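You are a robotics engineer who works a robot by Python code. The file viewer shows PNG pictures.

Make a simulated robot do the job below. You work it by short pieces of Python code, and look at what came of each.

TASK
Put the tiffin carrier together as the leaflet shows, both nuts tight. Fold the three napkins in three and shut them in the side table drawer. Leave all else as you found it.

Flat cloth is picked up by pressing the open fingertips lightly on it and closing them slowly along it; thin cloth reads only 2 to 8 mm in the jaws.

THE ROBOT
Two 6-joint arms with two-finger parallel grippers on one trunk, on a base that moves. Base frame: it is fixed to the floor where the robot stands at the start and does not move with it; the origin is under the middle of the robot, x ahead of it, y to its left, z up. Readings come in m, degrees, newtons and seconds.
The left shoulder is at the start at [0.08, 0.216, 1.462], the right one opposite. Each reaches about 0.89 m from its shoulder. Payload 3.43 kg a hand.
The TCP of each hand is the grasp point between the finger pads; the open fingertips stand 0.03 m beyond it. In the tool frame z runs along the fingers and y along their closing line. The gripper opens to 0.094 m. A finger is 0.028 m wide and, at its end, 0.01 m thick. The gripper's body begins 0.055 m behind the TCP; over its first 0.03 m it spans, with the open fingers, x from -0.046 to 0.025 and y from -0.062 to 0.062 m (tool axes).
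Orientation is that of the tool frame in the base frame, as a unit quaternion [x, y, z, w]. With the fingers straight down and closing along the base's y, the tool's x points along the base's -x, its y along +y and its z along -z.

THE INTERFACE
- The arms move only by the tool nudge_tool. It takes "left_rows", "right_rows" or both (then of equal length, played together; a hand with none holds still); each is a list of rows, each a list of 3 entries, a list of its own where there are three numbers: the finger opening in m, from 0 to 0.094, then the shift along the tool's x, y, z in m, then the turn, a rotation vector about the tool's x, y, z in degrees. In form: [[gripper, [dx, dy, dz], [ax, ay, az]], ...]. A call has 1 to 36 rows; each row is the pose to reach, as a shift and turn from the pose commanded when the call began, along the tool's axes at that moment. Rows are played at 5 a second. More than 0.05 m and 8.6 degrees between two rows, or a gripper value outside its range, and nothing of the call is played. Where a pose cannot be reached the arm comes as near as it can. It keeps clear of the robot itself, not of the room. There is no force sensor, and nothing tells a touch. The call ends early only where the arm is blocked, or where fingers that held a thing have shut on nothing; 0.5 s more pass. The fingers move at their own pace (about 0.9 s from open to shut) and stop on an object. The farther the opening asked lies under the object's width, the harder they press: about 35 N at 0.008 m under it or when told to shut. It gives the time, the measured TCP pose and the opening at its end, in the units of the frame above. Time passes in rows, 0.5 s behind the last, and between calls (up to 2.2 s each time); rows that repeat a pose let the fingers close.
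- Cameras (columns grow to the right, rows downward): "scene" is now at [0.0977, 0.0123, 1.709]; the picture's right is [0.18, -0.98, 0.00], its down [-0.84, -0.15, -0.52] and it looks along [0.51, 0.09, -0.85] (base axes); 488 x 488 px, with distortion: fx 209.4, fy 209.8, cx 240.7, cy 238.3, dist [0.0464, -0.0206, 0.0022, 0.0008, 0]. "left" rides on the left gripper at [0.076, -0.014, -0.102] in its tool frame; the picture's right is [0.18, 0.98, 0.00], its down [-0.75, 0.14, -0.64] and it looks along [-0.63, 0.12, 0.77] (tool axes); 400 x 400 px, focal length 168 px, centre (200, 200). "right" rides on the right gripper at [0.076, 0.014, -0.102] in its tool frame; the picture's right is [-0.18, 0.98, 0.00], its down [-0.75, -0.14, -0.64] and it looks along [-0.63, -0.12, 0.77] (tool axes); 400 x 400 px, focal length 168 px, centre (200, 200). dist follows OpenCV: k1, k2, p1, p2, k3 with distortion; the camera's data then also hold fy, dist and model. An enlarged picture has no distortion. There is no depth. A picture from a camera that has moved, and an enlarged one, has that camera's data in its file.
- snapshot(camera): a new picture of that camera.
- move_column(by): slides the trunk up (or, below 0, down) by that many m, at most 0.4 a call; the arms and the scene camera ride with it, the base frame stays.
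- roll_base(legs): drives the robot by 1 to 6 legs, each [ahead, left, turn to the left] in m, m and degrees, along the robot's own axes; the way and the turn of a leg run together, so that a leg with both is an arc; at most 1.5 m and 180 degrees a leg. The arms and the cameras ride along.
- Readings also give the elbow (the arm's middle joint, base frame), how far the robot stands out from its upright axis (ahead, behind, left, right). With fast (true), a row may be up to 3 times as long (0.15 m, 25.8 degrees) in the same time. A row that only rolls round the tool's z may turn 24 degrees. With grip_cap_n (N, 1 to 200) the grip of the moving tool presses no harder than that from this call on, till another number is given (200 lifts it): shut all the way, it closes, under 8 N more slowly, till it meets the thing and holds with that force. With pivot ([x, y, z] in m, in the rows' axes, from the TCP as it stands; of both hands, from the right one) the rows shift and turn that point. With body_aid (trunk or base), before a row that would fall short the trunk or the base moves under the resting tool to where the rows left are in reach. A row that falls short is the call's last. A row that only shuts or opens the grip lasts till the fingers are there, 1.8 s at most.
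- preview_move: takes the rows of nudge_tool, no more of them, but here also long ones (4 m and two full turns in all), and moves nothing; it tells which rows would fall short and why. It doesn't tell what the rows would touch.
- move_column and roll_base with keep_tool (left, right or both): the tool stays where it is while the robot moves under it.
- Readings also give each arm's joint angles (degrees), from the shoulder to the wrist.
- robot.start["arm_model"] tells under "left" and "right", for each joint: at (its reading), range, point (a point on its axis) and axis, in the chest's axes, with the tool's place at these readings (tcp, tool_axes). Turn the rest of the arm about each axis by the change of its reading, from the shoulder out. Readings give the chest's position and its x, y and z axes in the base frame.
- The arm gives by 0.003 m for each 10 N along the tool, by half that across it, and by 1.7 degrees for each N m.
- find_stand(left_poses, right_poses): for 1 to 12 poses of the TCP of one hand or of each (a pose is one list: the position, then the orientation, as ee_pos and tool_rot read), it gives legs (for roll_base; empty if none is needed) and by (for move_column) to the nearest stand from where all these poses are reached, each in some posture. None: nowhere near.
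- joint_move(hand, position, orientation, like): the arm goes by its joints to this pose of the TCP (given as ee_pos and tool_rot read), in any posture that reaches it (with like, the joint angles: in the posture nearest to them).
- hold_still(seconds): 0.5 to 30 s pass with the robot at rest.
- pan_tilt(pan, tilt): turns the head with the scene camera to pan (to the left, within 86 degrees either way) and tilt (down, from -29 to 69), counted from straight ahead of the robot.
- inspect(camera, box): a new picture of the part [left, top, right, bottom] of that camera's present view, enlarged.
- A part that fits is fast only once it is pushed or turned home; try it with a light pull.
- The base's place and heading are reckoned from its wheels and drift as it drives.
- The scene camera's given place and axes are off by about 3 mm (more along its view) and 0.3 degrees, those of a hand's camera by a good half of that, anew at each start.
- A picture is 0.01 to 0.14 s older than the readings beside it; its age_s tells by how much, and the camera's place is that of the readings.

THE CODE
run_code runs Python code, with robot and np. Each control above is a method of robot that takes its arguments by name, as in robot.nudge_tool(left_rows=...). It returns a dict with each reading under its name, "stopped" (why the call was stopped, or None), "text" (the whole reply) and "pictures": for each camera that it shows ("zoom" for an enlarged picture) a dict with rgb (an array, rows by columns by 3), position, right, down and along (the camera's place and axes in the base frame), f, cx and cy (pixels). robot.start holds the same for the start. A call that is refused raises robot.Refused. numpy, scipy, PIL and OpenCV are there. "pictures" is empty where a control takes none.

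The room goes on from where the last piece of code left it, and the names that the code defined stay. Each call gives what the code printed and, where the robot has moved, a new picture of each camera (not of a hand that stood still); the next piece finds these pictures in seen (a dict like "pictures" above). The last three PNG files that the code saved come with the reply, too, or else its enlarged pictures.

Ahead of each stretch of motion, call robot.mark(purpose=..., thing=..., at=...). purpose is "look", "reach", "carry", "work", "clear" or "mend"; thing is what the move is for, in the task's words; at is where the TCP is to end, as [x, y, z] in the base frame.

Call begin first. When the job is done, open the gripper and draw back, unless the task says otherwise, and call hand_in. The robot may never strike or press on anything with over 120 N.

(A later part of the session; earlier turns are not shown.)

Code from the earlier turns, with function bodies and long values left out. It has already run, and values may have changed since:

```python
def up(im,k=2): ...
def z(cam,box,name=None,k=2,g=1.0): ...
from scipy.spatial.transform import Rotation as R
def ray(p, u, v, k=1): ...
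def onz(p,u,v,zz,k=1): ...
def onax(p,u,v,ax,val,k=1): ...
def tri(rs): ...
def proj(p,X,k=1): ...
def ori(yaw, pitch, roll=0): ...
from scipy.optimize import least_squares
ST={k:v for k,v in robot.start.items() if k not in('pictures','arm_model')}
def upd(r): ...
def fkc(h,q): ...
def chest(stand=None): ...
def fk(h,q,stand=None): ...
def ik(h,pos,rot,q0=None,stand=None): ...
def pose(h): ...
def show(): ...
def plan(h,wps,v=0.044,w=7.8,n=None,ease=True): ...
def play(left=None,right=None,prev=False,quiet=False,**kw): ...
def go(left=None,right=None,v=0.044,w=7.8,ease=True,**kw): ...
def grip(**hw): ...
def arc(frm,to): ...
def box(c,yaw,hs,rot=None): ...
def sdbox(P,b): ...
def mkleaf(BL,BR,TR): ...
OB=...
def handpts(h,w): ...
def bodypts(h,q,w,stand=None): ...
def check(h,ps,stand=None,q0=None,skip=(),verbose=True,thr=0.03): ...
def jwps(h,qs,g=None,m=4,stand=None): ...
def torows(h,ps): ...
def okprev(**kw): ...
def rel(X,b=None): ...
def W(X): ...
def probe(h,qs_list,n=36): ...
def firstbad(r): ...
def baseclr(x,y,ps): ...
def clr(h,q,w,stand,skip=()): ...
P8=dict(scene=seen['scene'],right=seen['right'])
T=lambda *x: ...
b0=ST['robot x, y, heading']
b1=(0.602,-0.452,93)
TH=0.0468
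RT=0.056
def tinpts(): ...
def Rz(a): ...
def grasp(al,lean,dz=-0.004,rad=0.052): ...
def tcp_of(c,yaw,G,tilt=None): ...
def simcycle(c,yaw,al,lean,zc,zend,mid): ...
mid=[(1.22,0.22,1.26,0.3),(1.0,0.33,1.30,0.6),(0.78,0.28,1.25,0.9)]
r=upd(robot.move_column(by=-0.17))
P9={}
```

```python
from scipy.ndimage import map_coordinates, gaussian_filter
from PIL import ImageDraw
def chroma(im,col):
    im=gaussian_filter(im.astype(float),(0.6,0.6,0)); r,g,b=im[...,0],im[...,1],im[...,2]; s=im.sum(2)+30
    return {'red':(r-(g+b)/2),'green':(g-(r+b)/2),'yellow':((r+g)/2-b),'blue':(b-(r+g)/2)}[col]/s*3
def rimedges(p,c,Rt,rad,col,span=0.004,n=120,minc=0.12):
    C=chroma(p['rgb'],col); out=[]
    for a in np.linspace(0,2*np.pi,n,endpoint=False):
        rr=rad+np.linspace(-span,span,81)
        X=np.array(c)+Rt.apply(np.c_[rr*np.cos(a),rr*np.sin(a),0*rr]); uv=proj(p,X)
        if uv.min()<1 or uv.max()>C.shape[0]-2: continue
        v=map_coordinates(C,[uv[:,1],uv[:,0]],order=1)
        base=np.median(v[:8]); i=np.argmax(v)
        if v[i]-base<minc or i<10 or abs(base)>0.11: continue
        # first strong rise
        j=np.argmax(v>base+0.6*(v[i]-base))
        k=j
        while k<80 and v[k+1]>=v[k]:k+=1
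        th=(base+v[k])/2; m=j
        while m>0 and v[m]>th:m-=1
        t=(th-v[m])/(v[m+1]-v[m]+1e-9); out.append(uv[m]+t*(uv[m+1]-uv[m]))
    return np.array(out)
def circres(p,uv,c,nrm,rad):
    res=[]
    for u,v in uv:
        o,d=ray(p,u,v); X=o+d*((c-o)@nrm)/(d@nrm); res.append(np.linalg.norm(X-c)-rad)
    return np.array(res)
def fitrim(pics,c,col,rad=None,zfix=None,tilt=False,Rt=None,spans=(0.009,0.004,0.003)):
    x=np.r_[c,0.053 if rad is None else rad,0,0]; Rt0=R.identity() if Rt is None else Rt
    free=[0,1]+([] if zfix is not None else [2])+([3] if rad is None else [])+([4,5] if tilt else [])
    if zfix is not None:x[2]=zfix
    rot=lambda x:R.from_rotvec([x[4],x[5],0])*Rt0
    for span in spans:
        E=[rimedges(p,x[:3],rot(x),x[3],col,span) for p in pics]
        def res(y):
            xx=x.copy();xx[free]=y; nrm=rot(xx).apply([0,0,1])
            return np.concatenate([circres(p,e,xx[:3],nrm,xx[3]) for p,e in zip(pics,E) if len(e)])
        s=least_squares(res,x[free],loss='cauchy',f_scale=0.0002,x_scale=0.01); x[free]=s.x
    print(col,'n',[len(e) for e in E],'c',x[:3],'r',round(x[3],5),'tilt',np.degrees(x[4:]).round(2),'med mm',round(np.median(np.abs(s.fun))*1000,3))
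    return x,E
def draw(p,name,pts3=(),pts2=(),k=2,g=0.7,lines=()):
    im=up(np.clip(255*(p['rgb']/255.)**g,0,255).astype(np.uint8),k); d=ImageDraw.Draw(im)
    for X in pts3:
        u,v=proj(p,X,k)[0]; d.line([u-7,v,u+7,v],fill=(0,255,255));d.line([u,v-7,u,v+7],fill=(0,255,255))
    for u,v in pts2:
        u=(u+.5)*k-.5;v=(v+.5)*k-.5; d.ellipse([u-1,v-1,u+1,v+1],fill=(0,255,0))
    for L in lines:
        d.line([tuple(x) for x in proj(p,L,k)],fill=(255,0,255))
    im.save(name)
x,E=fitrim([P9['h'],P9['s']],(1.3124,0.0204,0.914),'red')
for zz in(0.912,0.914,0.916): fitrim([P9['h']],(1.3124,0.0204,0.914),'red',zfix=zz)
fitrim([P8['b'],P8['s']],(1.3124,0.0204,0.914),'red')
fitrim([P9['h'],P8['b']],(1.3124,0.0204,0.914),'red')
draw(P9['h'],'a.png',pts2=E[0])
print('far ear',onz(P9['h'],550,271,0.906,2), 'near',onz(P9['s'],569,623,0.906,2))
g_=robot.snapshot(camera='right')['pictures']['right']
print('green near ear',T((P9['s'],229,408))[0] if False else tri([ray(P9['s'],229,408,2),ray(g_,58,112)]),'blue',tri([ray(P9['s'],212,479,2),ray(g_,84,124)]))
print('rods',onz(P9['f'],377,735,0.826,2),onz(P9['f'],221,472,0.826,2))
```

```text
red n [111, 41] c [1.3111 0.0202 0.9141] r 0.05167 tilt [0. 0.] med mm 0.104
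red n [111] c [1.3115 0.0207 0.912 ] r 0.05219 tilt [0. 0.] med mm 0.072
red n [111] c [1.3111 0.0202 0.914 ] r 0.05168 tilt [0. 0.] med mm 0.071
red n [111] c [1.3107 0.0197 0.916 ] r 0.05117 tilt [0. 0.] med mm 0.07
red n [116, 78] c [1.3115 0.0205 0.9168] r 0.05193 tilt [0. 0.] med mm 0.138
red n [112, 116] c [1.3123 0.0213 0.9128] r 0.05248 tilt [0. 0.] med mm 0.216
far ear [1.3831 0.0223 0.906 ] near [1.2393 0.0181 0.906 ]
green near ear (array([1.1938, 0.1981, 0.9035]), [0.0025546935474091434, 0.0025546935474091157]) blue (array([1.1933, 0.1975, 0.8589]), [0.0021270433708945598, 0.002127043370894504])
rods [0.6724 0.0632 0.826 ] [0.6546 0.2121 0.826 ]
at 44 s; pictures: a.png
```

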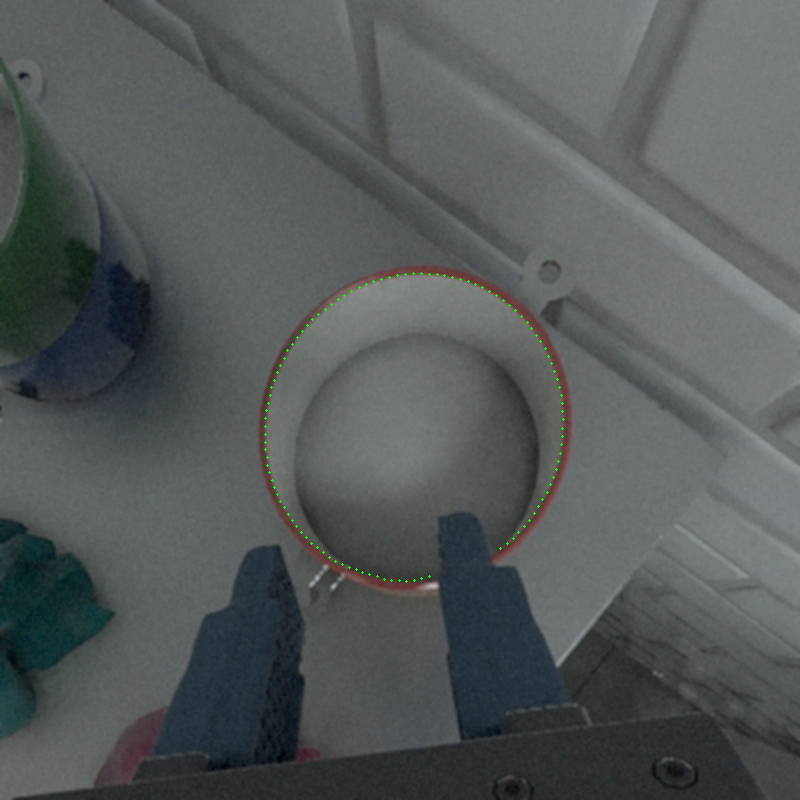

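```python
Gr=grasp(41,38,dz=-0.003,rad=0.0495)
cr=np.array([1.3111,0.0202,0.914]); yr=1.6
p,o=tcp_of(cr,yr,Gr); print(p)
wps=[(p+[-0.006,-0.003,0.046],o,0.036),(p,o,0.036)]
ps=plan('right',wps,v=0.03);check('right',ps)
if okprev(right=ps):
    robot.mark(purpose='reach',thing='red tin',at=p.tolist())
    play(right=ps)
    h=z('right',[40,40,340,340],'a.png',g=0.7)
    x,E=fitrim([h],cr,'red',rad=0.0517)
    z('scene',[300,200,370,270],'b.png',g=0.6)
```

```text
[ 1.3446 -0.0162  0.911 ]
right 7 rows, ik err 0.0 q end [ 62.  28.   0.  84.   7. -75. 169.] min [ 59.  25.   0.  84.   7. -96. 168.] max [ 62.  29.   0. 105.  10. -75. 170.] step 5.0
   near: {}
7 rows: every row is in reach
right 7 rows; off mm [ 0.8 -0.5 -0.6] deg [-0.04  0.26  0.11] w 0.0371
red n [80] c [1.3134 0.0207 0.9109] r 0.0517 tilt [0. 0.] med mm 0.078
at 47 s; pictures: scene, right, a.png, b.png
```

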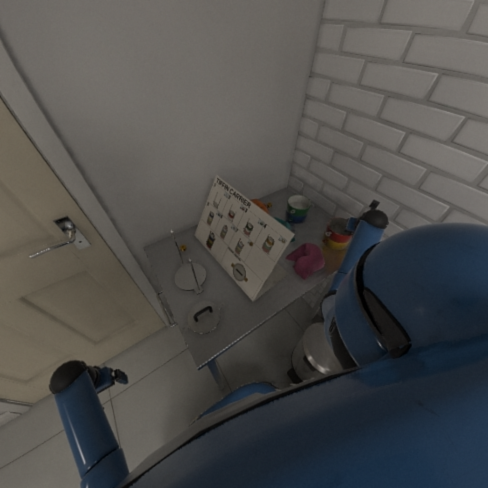

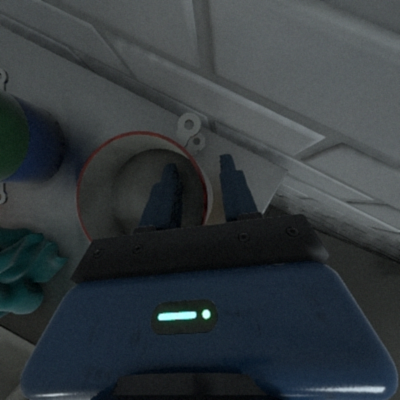

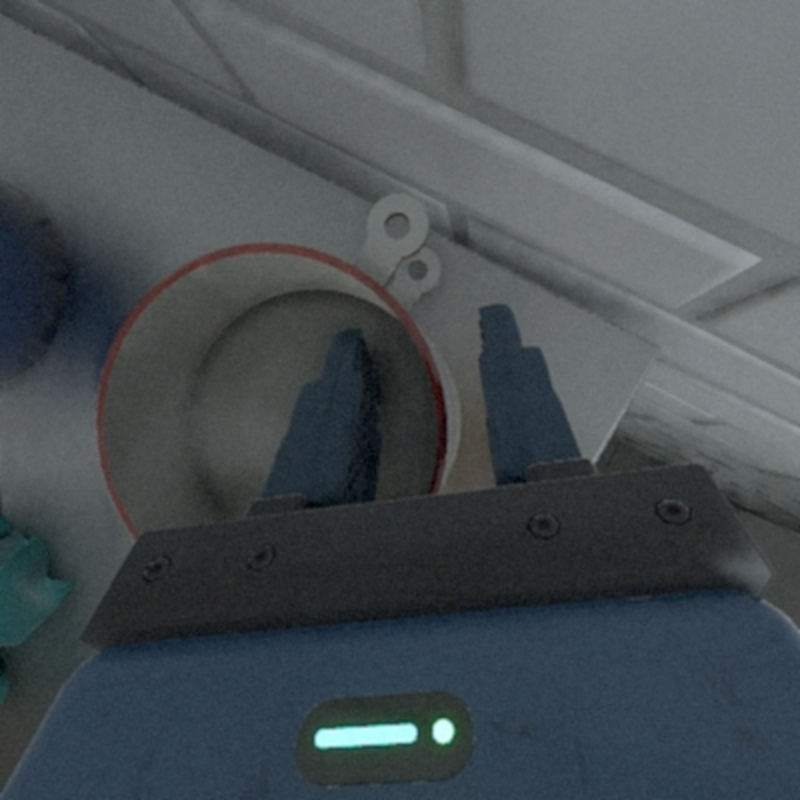

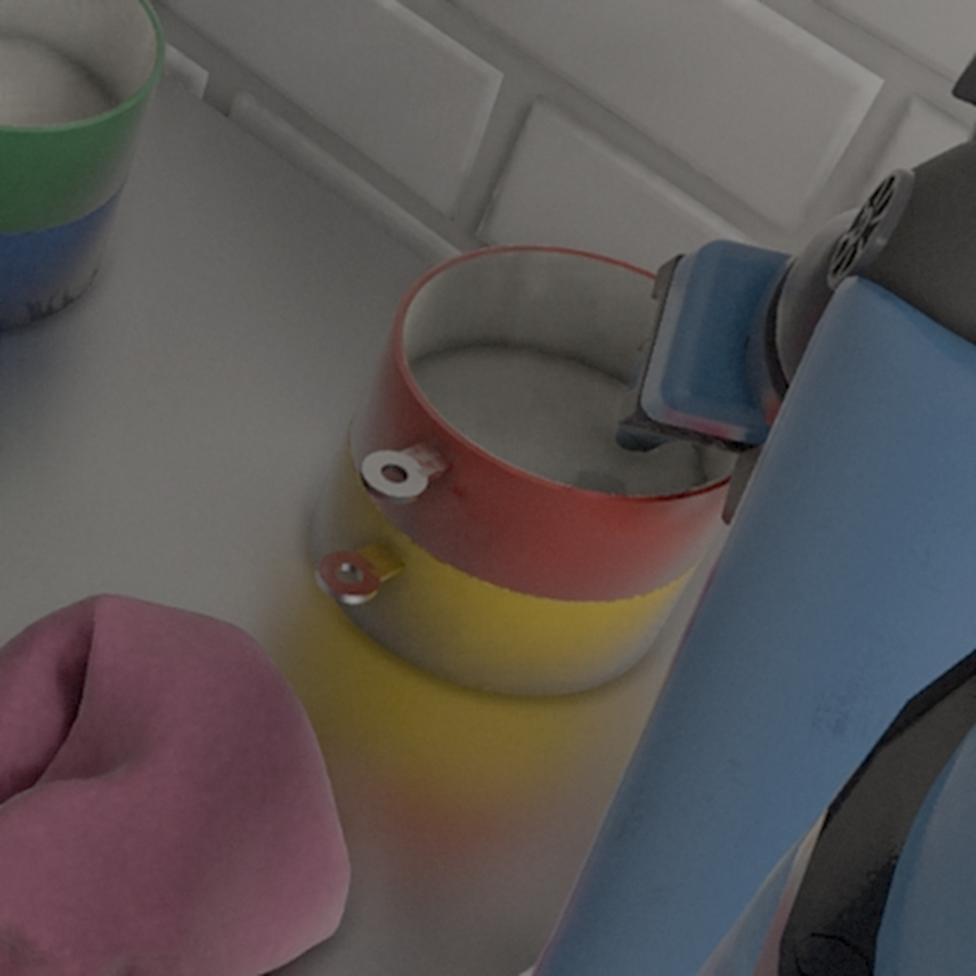

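```python
P9['h2']=h
x,E=fitrim([P9['h'],h],cr,'red')
x3,E=fitrim([P9['h'],h,P8['b']],cr,'red')
print('far ear',tri([ray(P9['h'],550,271,2),ray(h,397,225,2)]),onz(h,397,225,x[2]-0.008,2))
print('yellow ear',onz(h,417,270,x[2]-0.008-0.044,2))
RI=x[3]; cr=x[:3]
Gr=grasp(41,38,dz=-0.002,rad=0.0513)
p,o=tcp_of(cr,yr,Gr); print(p,pose('right')[0])
```

```text
red n [111, 80] c [1.3123 0.0217 0.9079] r 0.05317 tilt [0. 0.] med mm 0.113
red n [111, 80, 117] c [1.3124 0.0217 0.9079] r 0.05313 tilt [0. 0.] med mm 0.21
far ear (array([1.386 , 0.0236, 0.9007]), [2.834089683326048e-05, 2.8340896833096437e-05]) [1.3862 0.0239 0.8999]
yellow ear [1.386  0.0237 0.8559]
[ 1.3471 -0.0161  0.9059] [ 1.3454 -0.0167  0.9104]
at 47 s; pictures: none, as the robot has not moved
```

```python
TH=0.044;ED=0.0075;EAR=0.074
robot.mark(purpose='reach',thing='red tin',at=p.tolist())
r=play(right=[(p,o,0.022),(p,o,0.0),(p,o,0.0),(p,o,0.0)]); show()
h=z('right',[40,40,340,340],'a.png',g=0.7)
x,E=fitrim([h],cr,'red',rad=RI,tilt=True)
```

```text
right 4 rows; off mm [-0.2  0.1  1.7] deg [ 0.31  0.16 -0.05] w 0.0105
left [ 0.2877 -0.0588  0.6943] z [-0.004  0.01  -1.   ] y [-0.999 -0.048  0.004] w 0.094 q [13.6, -2.7, 0.0, 94.3, 0.0, -90.9, -13.7] elb [0.379, -0.367, 0.928]
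right [ 1.3469 -0.016   0.9076] z [ 0.451  0.421 -0.787] y [ 0.676 -0.737 -0.006] w 0.0105 q [62.0, 27.9, 0.0, 83.3, 7.8, -73.9, 168.7] elb [0.989, -0.261, 0.989]
base [0.6035, -0.4563, 92.8] chest [0.6033, -0.455, 1.2912] out [0.46, 0.36, 0.37, 0.8] t 47.8
red n [66] c [1.3152 0.0244 0.9093] r 0.05317 tilt [ 0.91 -2.33] med mm 0.047
at 48 s; pictures: scene, right, a.png
```

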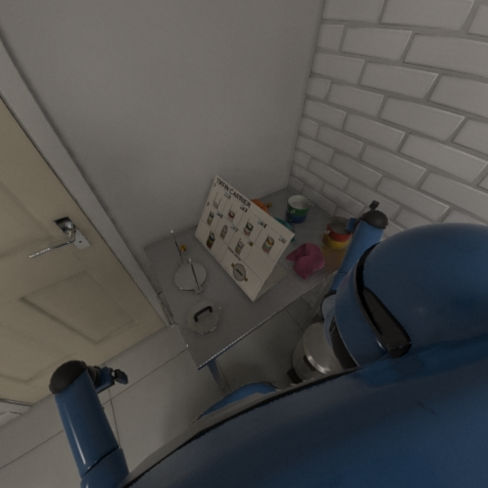

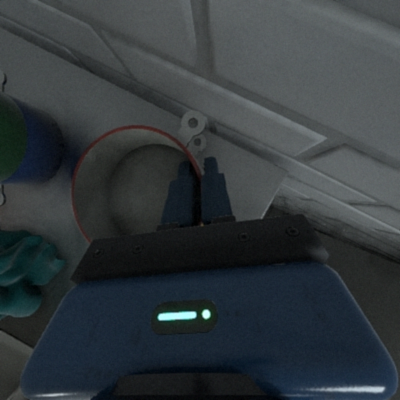

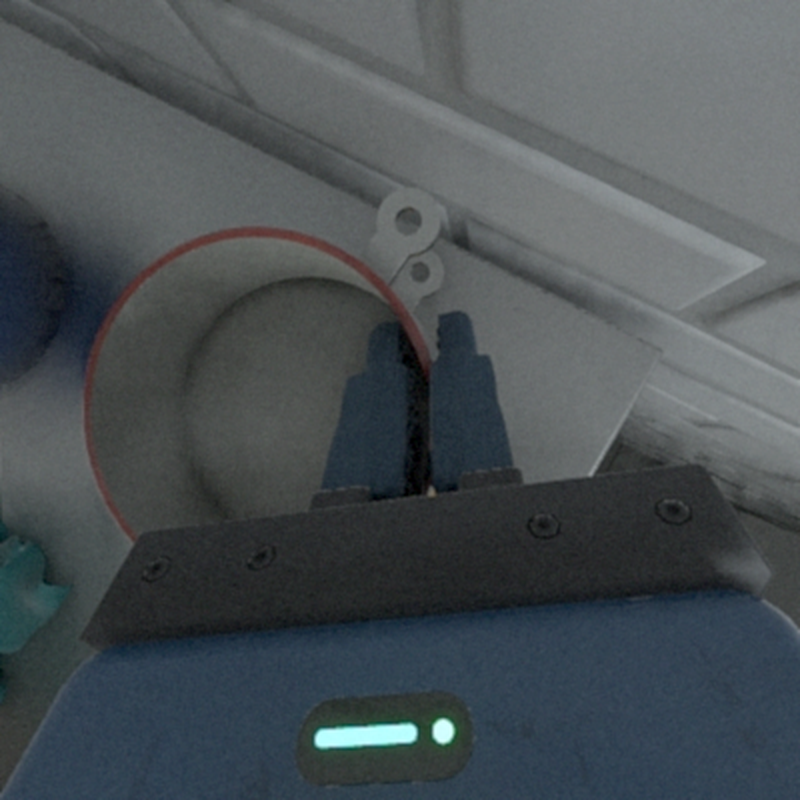

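```python
def inhand(c,Rt):
    p,r=pose('right'); return Rt.inv().apply(p-np.array(c)), Rt.inv()*r
def checktin(ps,G,skip=('table','rodL','rodR')):
    worst={}
    for i,(p,r,g) in enumerate(ps):
        Rt=r*G[1].inv(); c=p-Rt.apply(G[0]); TP=Rt.apply(tinpts())+c
        for n,b in OB.items():
            if n in skip: continue
            d=sdbox(TP,b).min()
            if d<worst.get(n,(9,))[0]: worst[n]=(round(float(d),3),i)
    print('   tin near:',{k:v for k,v in worst.items() if v[0]<0.05}); return worst
e_=onz(h,408,219,0.9025,2); c_=np.array([1.3152,0.0244,0.909]); y_=np.degrees(np.arctan2(*(e_-c_)[1::-1])); print(e_,y_,np.linalg.norm((e_-c_)[:2]))
G=inhand(c_,Rz(y_))
Fc=np.array([0.6635,0.1377,0]); fy=96.8
def carrywps(G,c,yaw,zh=1.075,mid=None):
    mid=mid or [(1.23,0.17,1.17,0.25),(1.02,0.29,1.23,0.55),(0.78,0.24,1.18,0.9)]
    way=[(c+[0,0,0.04],yaw)]+[(np.array(m[:3]),yaw+(fy-yaw)*m[3]) for m in mid]+[(Fc+[0,0,zh],fy)]
    return [tcp_of(cc,yy,G) for cc,yy in way]
ps=plan('right',carrywps(G,c_,y_)); Q,e,wz=check('right',ps,thr=0.05); checktin(ps,G); okprev(right=ps)
```

```text
[1.3897 0.0206 0.9025] -2.9278225010484213 0.07459145568710283
right 26 rows, ik err 0.0 q end [   1.   34.    0.  107.   31. -111.  149.] min [   1.   29.    0.   66.    8. -112.  148.] max [ 62.  68.   0. 107.  32. -77. 170.] step 6.0
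   near: {('hand', 'wallB'): (0.045, 0), ('hand', 'rodL'): (0.034, 25), ('upper', 'leaf'): (0.03, 16), ('fore', 'leaf'): (0.04, 16)}
   tin near: {'wallB': (0.021, 0)}
26 rows: every row is in reach
at 48 s; pictures: scene
```

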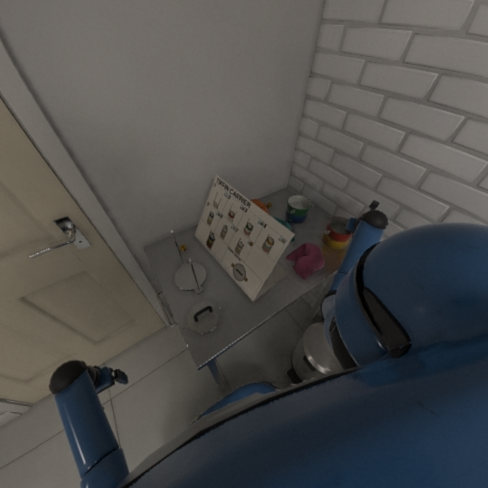

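```python
MID=[(1.23,0.18,1.18,0.25),(1.02,0.30,1.245,0.55),(0.78,0.25,1.19,0.9)]
ps=plan('right',carrywps(G,c_,y_,mid=MID)); Q,e,wz=check('right',ps,thr=0.05); checktin(ps,G)
if okprev(right=ps):
    robot.mark(purpose='carry',thing='red tin',at=ps[-1][0].tolist())
    play(right=ps); show()
    h=z('right',[40,40,300,300],'a.png',g=0.7)
    s=z('scene',[140,185,220,265],'b.png',g=0.6)
    x,E=fitrim([h],Fc+[0,0,1.075],'red',rad=RI,tilt=True)
```

```text
right 26 rows, ik err 0.0 q end [   1.   34.    0.  107.   31. -111.  149.] min [   1.   29.    0.   62.    8. -112.  147.] max [ 62.  72.   0. 107.  32. -78. 170.] step 6.0
   near: {('hand', 'wallB'): (0.045, 0), ('hand', 'rodL'): (0.034, 25), ('upper', 'leaf'): (0.043, 17)}
   tin near: {'wallB': (0.021, 0)}
26 rows: every row is in reach
right 26 rows; off mm [-1.4  1.2 -7.9] deg [-0.14 -0.41 -0.07] w 0.0105
left [ 0.2877 -0.0586  0.6942] z [-0.004  0.01  -1.   ] y [-0.999 -0.048  0.004] w 0.094 q [13.6, -2.7, 0.0, 94.3, 0.0, -90.9, -13.7] elb [0.379, -0.367, 0.928]
right [0.6966 0.177  1.0657] z [-0.485  0.372 -0.791] y [ 0.613  0.79  -0.004] w 0.0105 q [0.5, 33.6, 0.0, 106.1, 30.1, -110.5, 148.3] elb [0.806, -0.133, 1.01]
base [0.6035, -0.4564, 92.8] chest [0.6034, -0.4546, 1.2912] out [0.66, 0.36, 0.37, 0.33] t 53.5
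red n [65] c [0.6623 0.1386 1.0648] r 0.05317 tilt [ 0.8  -0.79] med mm 0.061
at 53 s; pictures: scene, right, a.png, b.png
```

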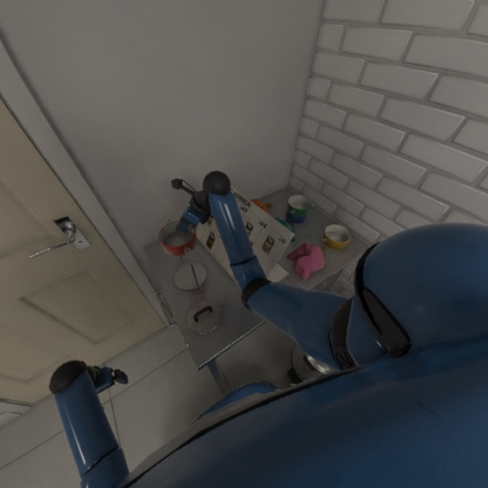

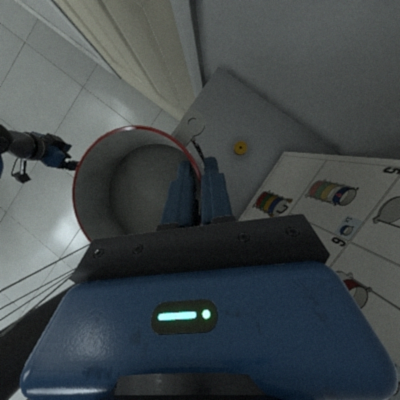

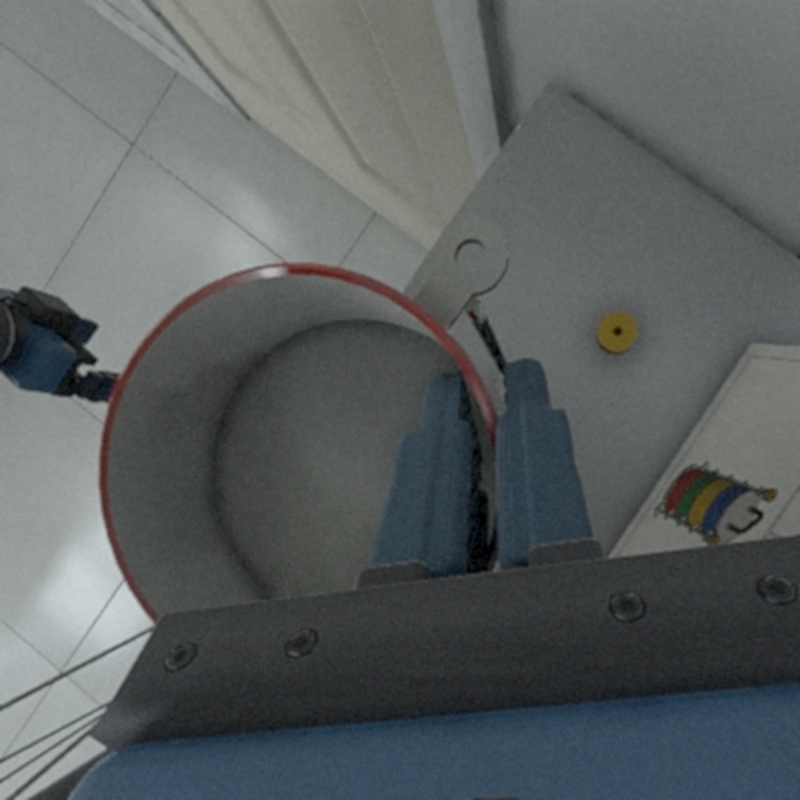

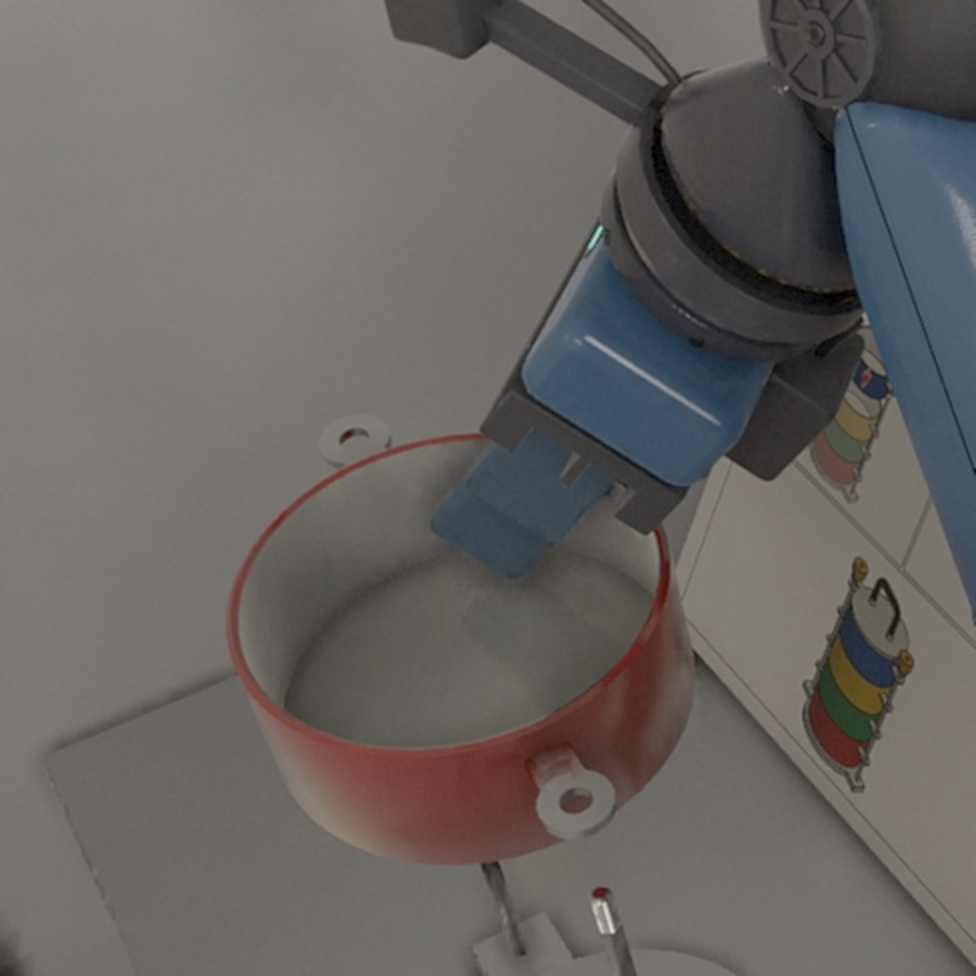

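```python
r=robot.snapshot(camera='right'); print(r['text']); 
h2=z('right',[160,95,230,165],'a.png',g=0.8)
s2=z('scene',[170,236,205,271],'b.png',g=0.7)
print(h['position'],h2['position'],h['age_s'])
```

```text
taken
[0.7087 0.1883 1.1923] [0.7087 0.1883 1.1923] 0.04
at 53 s; pictures: a.png, b.png
```

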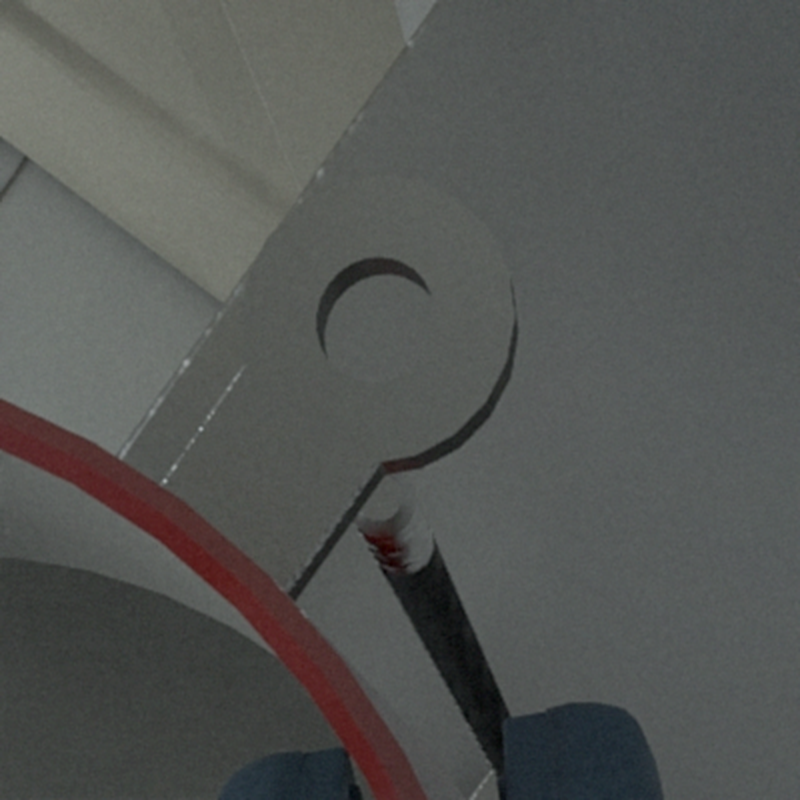

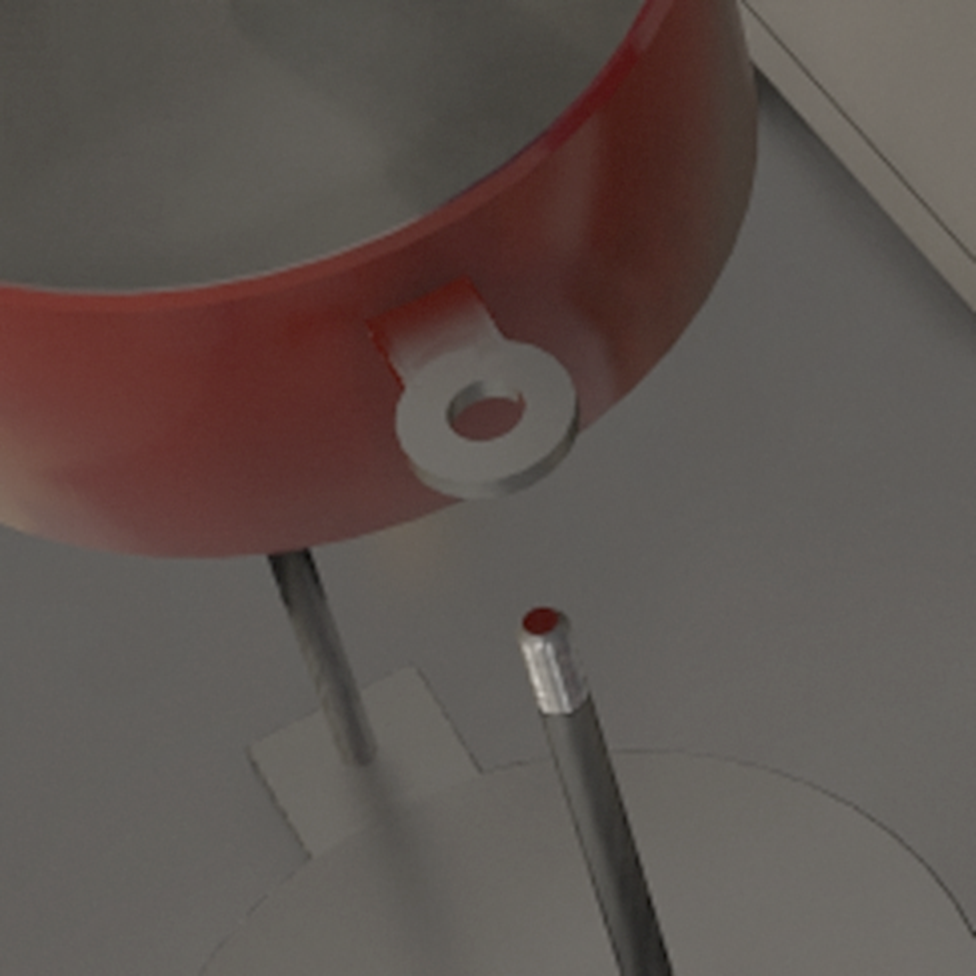

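```python
def rodtipz(p,u,v,xy):
    o,d=ray(p,u,v,2); t=((np.array(xy)-o[:2])@d[:2])/(d[:2]@d[:2]); return o+t*d
print('near tip',rodtipz(s2,541,621,(0.6724,0.0632)),rodtipz(P9['f'],286,427,(0.6724,0.0632)),'far',rodtipz(P9['f'],107,148,(0.6546,0.2121)))
def solve_off(hp,hear,htip,sp,sear,stip,zfar,znear):
    ef=onz(hp,*hear,zfar,2); en=onz(sp,*sear,znear,2)
    u=np.array([np.cos(np.radians(fy)),np.sin(np.radians(fy)),0]); n=np.array([-u[1],u[0],0])
    def f(zt):
        return onz(hp,*htip,zt,2)-ef, onz(sp,*stip,zt,2)-en
    from scipy.optimize import brentq
    zt=brentq(lambda zt:(f(zt)[0]-f(zt)[1])@u,0.98,1.08)
    df,dn=f(zt); d=(df+dn)/2; dpsi=np.degrees((df-dn)@n/(2*EAR))
    print('ears',ef,en,'zt',round(zt,4),'far mm',(df*1000).round(1),'near mm',(dn*1000).round(1),'dpsi',round(dpsi,2))
    return d,dpsi,zt,ef,en
xr,E=fitrim([h],Fc+[0,0,1.065],'red',rad=RI,tilt=True)
xs,E=fitrim([s],Fc+[0,0,1.065],'red',rad=RI,tilt=True)
Rt=R.from_rotvec([xr[4],xr[5],0])*Rz(fy)
zf=(xr[:3]+Rt.apply([EAR,0,-ED]))[2]; zn=(xr[:3]+Rt.apply([-EAR,0,-ED]))[2]; print(zf,zn)
solve_off(h2,(379,320),(386,503),s2,(486,411),(541,621),zf,zn)
solve_off(h2,(379,320),(386,503),s2,(486,411),(541,621),1.057,1.057)
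print('far ear tri',tri([ray(h2,379,320,2),ray(s,354,436,2)]))
```

```text
near tip [0.6734 0.0631 1.0277] [0.6734 0.0631 1.0265] far [0.6548 0.2121 1.0255]
red n [65] c [0.6622 0.1386 1.0648] r 0.05317 tilt [ 0.75 -0.81] med mm 0.065
red n [100] c [0.6664 0.14   1.0719] r 0.05317 tilt [ 1.96 -0.16] med mm 0.073
1.0581134585519358 1.056433096349687
ears [0.656  0.213  1.0581] [0.6748 0.0701 1.0564] zt 1.0248 far mm [ -1.9  -4.7 -33.3] near mm [ -1.3  -4.6 -31.6] dpsi 0.25
ears [0.6555 0.2132 1.057 ] [0.6748 0.0696 1.057 ] zt 1.026 far mm [ -1.1  -5.  -31. ] near mm [ -1.3  -5.1 -31. ] dpsi -0.09
far ear tri (array([0.6591, 0.2115, 1.0677]), [0.0006060287898437282, 0.0006060287898436696])
at 53 s; pictures: none, as the robot has not moved
```

```python
def shift(h,d,dpsi=0,about=None,tilt=(0,0)):
    p,r=pose(h); Rr=R.from_euler('xyz',[tilt[0],tilt[1],dpsi],degrees=True); a=p if about is None else np.array(about)
    return a+Rr.apply(p-a)+np.array(d),Rr*r
p,o=shift('right',[-0.0014,-0.0047,-0.0255],0.1,about=[0.6622,0.1386,1.057],tilt=(-0.8,0.6))
go(right=[(p,o)],v=0.015); 
h=z('right',[40,40,300,300])
h2=z('right',[160,95,230,165],'a.png',g=0.8)
s2=z('scene',[170,236,205,271],'b.png',g=0.7)
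s=z('scene',[140,190,220,270])
xr,E=fitrim([h],Fc+[0,0,1.04],'red',rad=RI,tilt=True)
xs,E=fitrim([s],Fc+[0,0,1.04],'red',rad=RI,tilt=True)
```

```text
right 4 rows; off mm [-0.2  0.1  0.6] deg [-0.19 -0.15 -0.08] w 0.0105
red n [64] c [0.6609 0.1342 1.0399] r 0.05317 tilt [-0.17 -0.2 ] med mm 0.068
red n [98] c [0.6646 0.1358 1.0468] r 0.05317 tilt [0.93 0.33] med mm 0.091
at 55 s; pictures: scene, right, a.png, b.png
```

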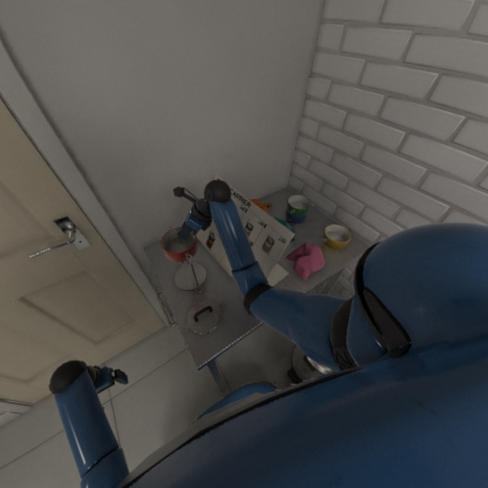

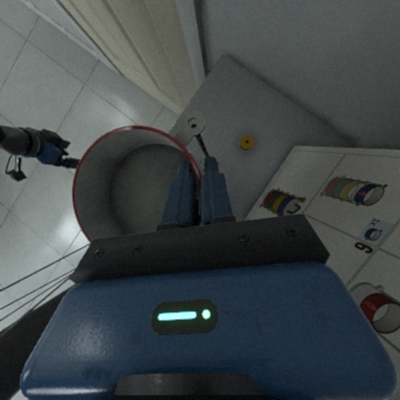

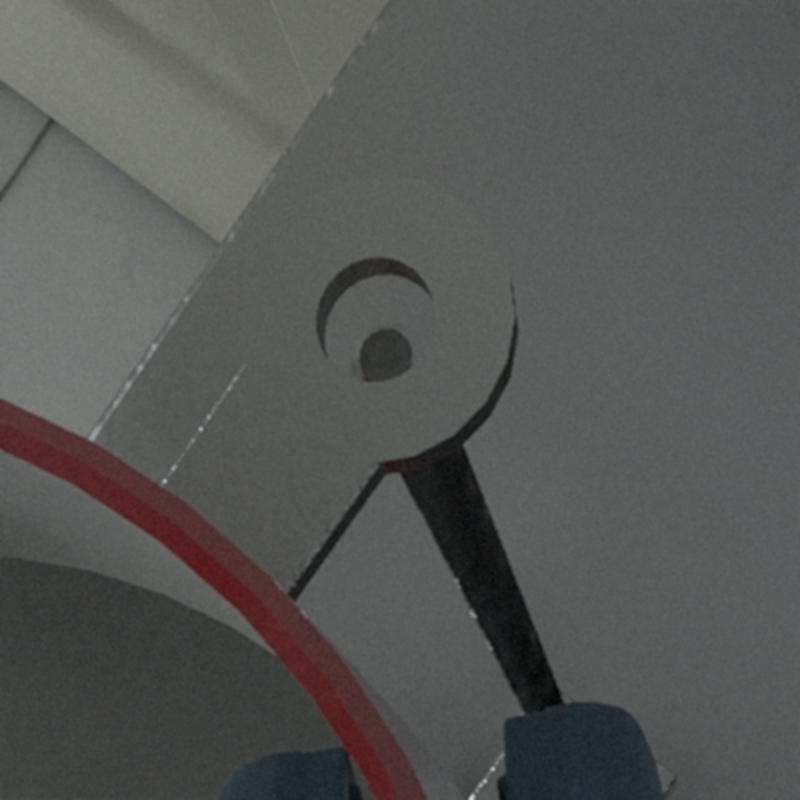

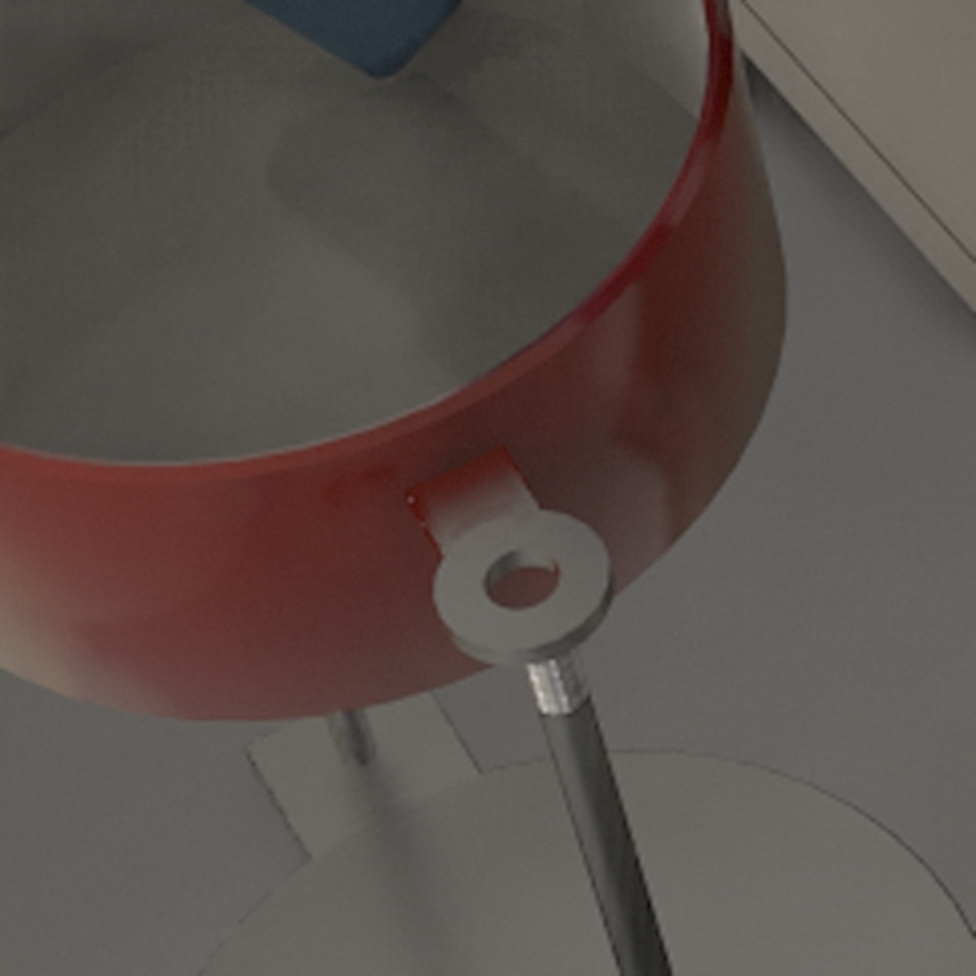

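```python
d,dpsi,zt,ef,en=solve_off(h2,(379,320),(386,355),s2,(522,580),(541,621),1.0325,1.0325)
if np.linalg.norm(d[:2])<0.0012 and abs(dpsi)<0.8:
    p1,o=shift('right',[d[0],d[1],-0.003],dpsi,about=(ef+en)/2)
    play(right=[(p1,o,0),(p1+[0,0,-0.004],o,0),(p1+[0,0,-0.009],o,0),(p1+[0,0,-0.016],o,0),(p1+[0,0,-0.027],o,0)])
    h2=z('right',[160,95,230,165],'a.png',g=0.8)
    s2=z('scene',[170,236,205,271],'b.png',g=0.7)
```

```text
ears [0.6546 0.2083 1.0325] [0.6729 0.0656 1.0325] zt 1.0244 far mm [-1.1 -0.1 -8.1] near mm [ 0.7  0.1 -8.1] dpsi 0.71
right 5 rows; off mm [ 0.4 -0.2 -0.1] deg [-0.12 -0.03  0.08] w 0.0105
at 56 s; pictures: scene, right, a.png, b.png
```

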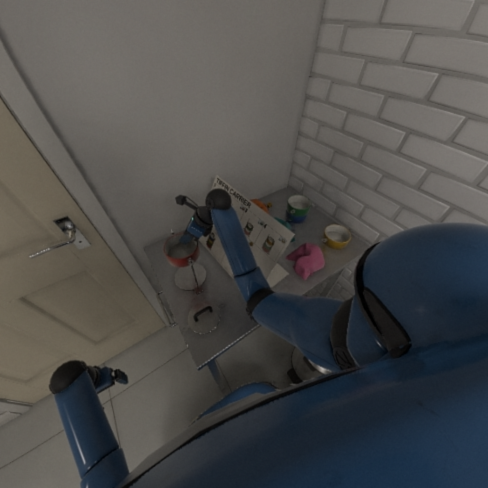

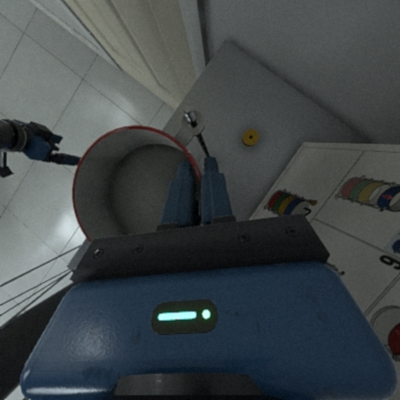

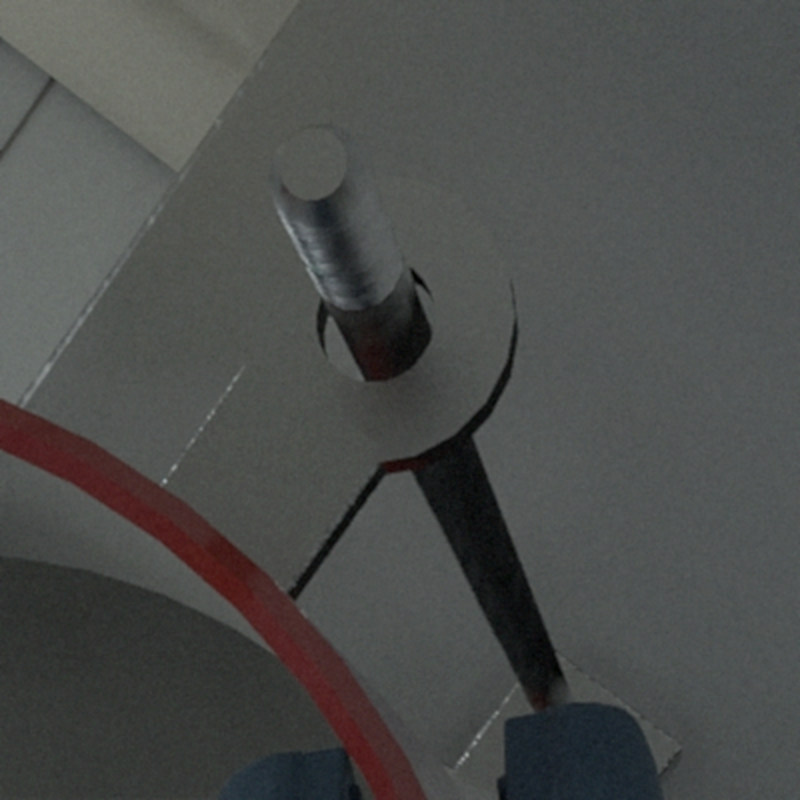

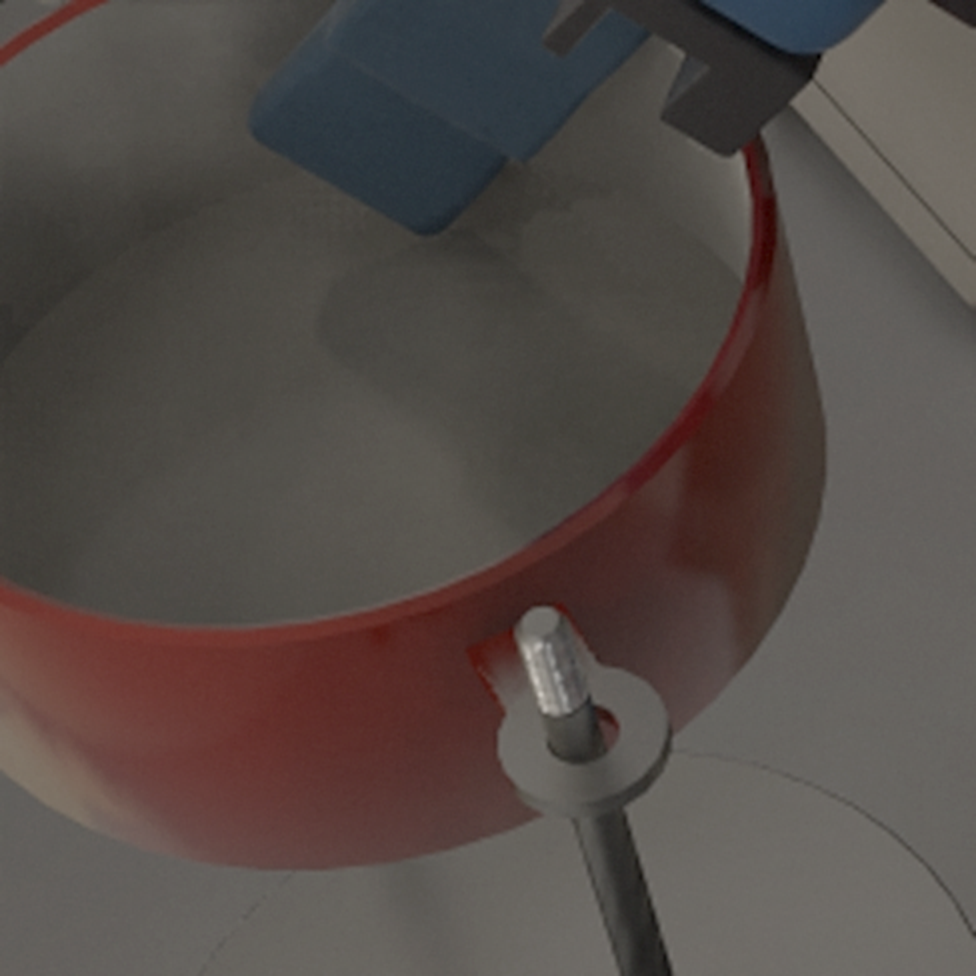

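```python
h=z('right',[40,40,300,300]); xr,E=fitrim([h],Fc+[0,0,1.01],'red',rad=RI,tilt=True)
dz=0.8705-xr[2]
p,o=shift('right',[0,0,dz],-0.4,about=xr[:3])
ps=plan('right',[(p+[0,0,0.012],o)],v=0.025)+[(p+[0,0,0.005],o,0),(p,o,0)]
OB['rodR']=box((0.6724,0.0620,0.925),0,(0.003,0.003,0.104));OB['rodL']=box((0.6540,0.2085,0.925),0,(0.003,0.003,0.104))
check('right',ps)
robot.mark(purpose='carry',thing='red tin',at=p.tolist())
play(right=ps); 
h=z('right',[40,40,300,300],'a.png',g=0.7); xr,E=fitrim([h],Fc+[0,0,0.87],'red',rad=RI,tilt=True)
s=z('scene',[160,235,225,300],'b.png',g=0.6)
```

```text
red n [65] c [0.661  0.1339 1.0099] r 0.05317 tilt [-0.46 -0.12] med mm 0.071
right 9 rows, ik err 0.0 q end [  0.  19.   0.  91.  29. -85. 134.] min [   0.   19.    0.   91.   29. -103.  134.] max [  1.  27.   0. 103.  30. -85. 144.] step 3.0
   near: {('hand', 'table'): (0.018, 8), ('hand', 'rodL'): (0.021, 2)}
right 9 rows; off mm [-0.8  0.4 -0.3] deg [0.01 0.03 0.02] w 0.0105
red n [65] c [0.6622 0.1345 0.8721] r 0.05317 tilt [1.06 0.48] med mm 0.067
at 58 s; pictures: scene, right, a.png, b.png
```

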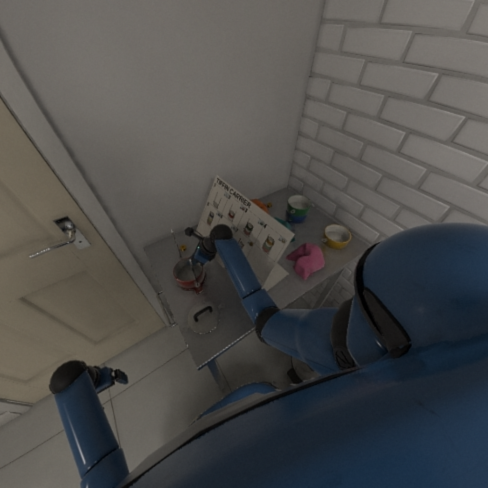

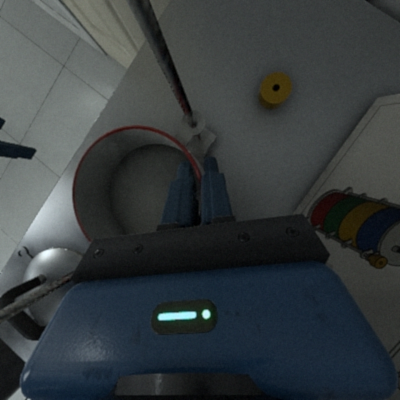

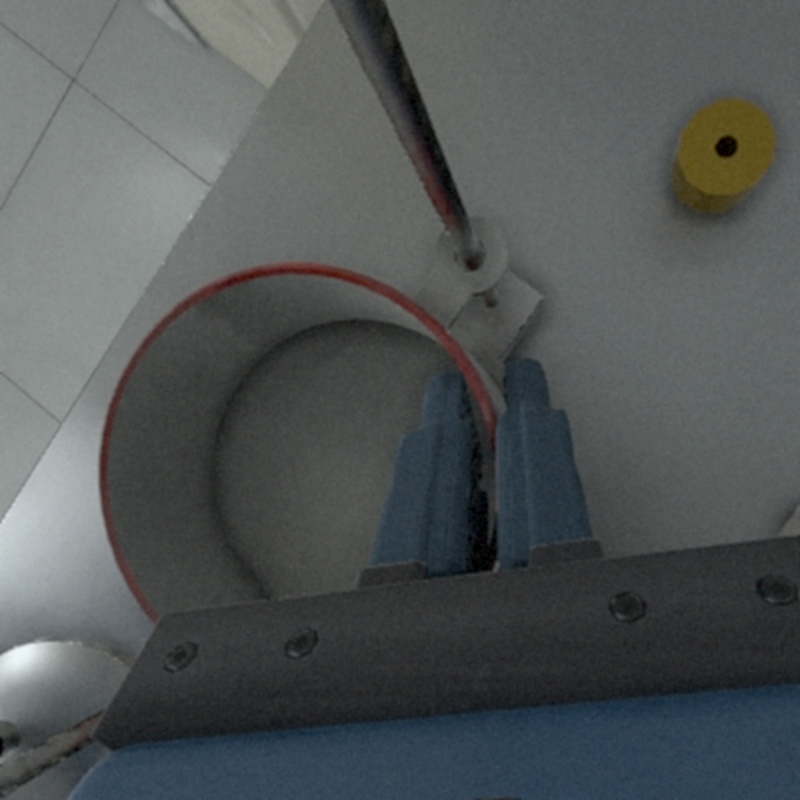

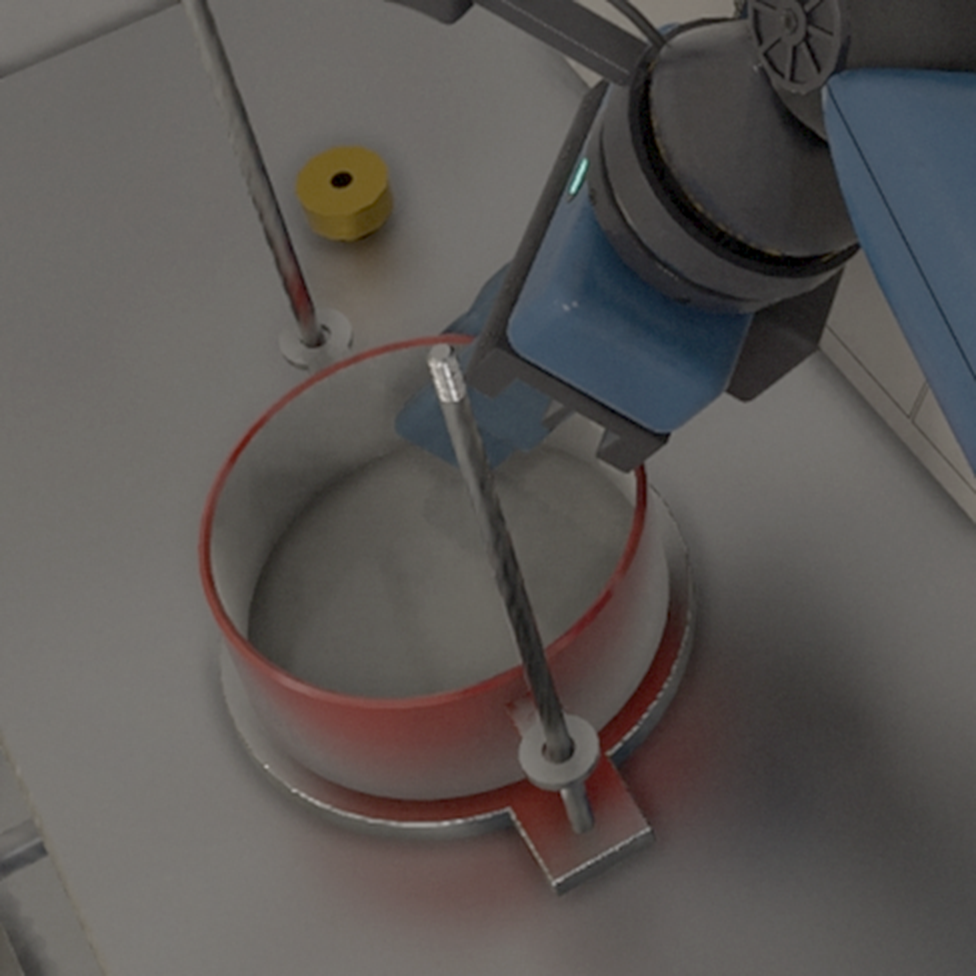

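```python
def backwps(G,c,yaw,zh=0.05,w=0.036):
    p,o=pose('right')
    way=[(np.array(m[:3]),yaw+(fy-yaw)*m[3]) for m in [(0.79,0.25,1.17,0.9),(1.02,0.29,1.235,0.55),(1.21,0.22,1.13,0.2)]]
    return [(np.r_[p[:2],1.075],o,w)]+[tcp_of(cc,yy,G)+(w,) for cc,yy in way]+[tcp_of(np.array(c)+[0,0,zh],yaw,G)+(w,)]
Gg=grasp(28,44,dz=-0.003,rad=0.051)
cg=np.array([1.2575,0.2366,0.908]); yg=30.5
robot.mark(purpose='clear',thing='red tin',at=[0.696,0.173,1.075])
grip(right=0.034)
z('scene',[160,235,225,300],'c.png',g=0.6)
ps=plan('right',backwps(Gg,cg,yg,0.055)); Q,e,wz=check('right',ps,thr=0.05)
if okprev(right=ps) and min(v[0] for v in wz.values())>0.012:
    robot.mark(purpose='reach',thing='green tin',at=ps[-1][0].tolist())
    play(right=ps); show()
    h=z('right',[20,20,320,320],'a.png',g=0.7)
    x,E=fitrim([h],cg,'green',rad=RI)
    sf=z('scene',[160,220,230,300],'b.png',g=0.6)
```

```text
{'right': 0.0335} None
right 26 rows, ik err 0.0 q end [ 45.  48.   0.  54.   9. -59. 168.] min [   1.   20.    0.   54.    9. -113.  136.] max [ 46.  65.   0. 106.  31. -59. 168.] step 7.0
   near: {('hand', 'table'): (0.041, 0), ('hand', 'leaf'): (0.046, 0), ('hand', 'rodR'): (0.049, 0), ('hand', 'rodL'): (0.024, 0), ('upper', 'leaf'): (0.014, 13), ('fore', 'leaf'): (0.024, 13)}
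26 rows: every row is in reach
right 26 rows; off mm [0.1 0.4 0.1] deg [-0.18  0.01  0.07] w 0.0367
left [ 0.2878 -0.0587  0.6943] z [-0.004  0.01  -1.   ] y [-0.999 -0.048  0.004] w 0.094 q [13.6, -2.7, 0.0, 94.3, 0.0, -90.9, -13.7] elb [0.379, -0.367, 0.928]
right [1.3011 0.2104 0.9601] z [ 0.362  0.59  -0.721] y [ 0.853 -0.522  0.002] w 0.0367 q [45.1, 48.1, 0.0, 54.2, 8.6, -59.2, 167.7] elb [1.013, -0.146, 1.077]
base [0.6035, -0.4563, 92.8] chest [0.6036, -0.4548, 1.2912] out [0.67, 0.36, 0.37, 0.77] t 64.9
green n [73] c [1.2558 0.2386 0.9072] r 0.05317 tilt [0. 0.] med mm 0.132
at 65 s; pictures: scene, right, c.png, a.png, b.png
```

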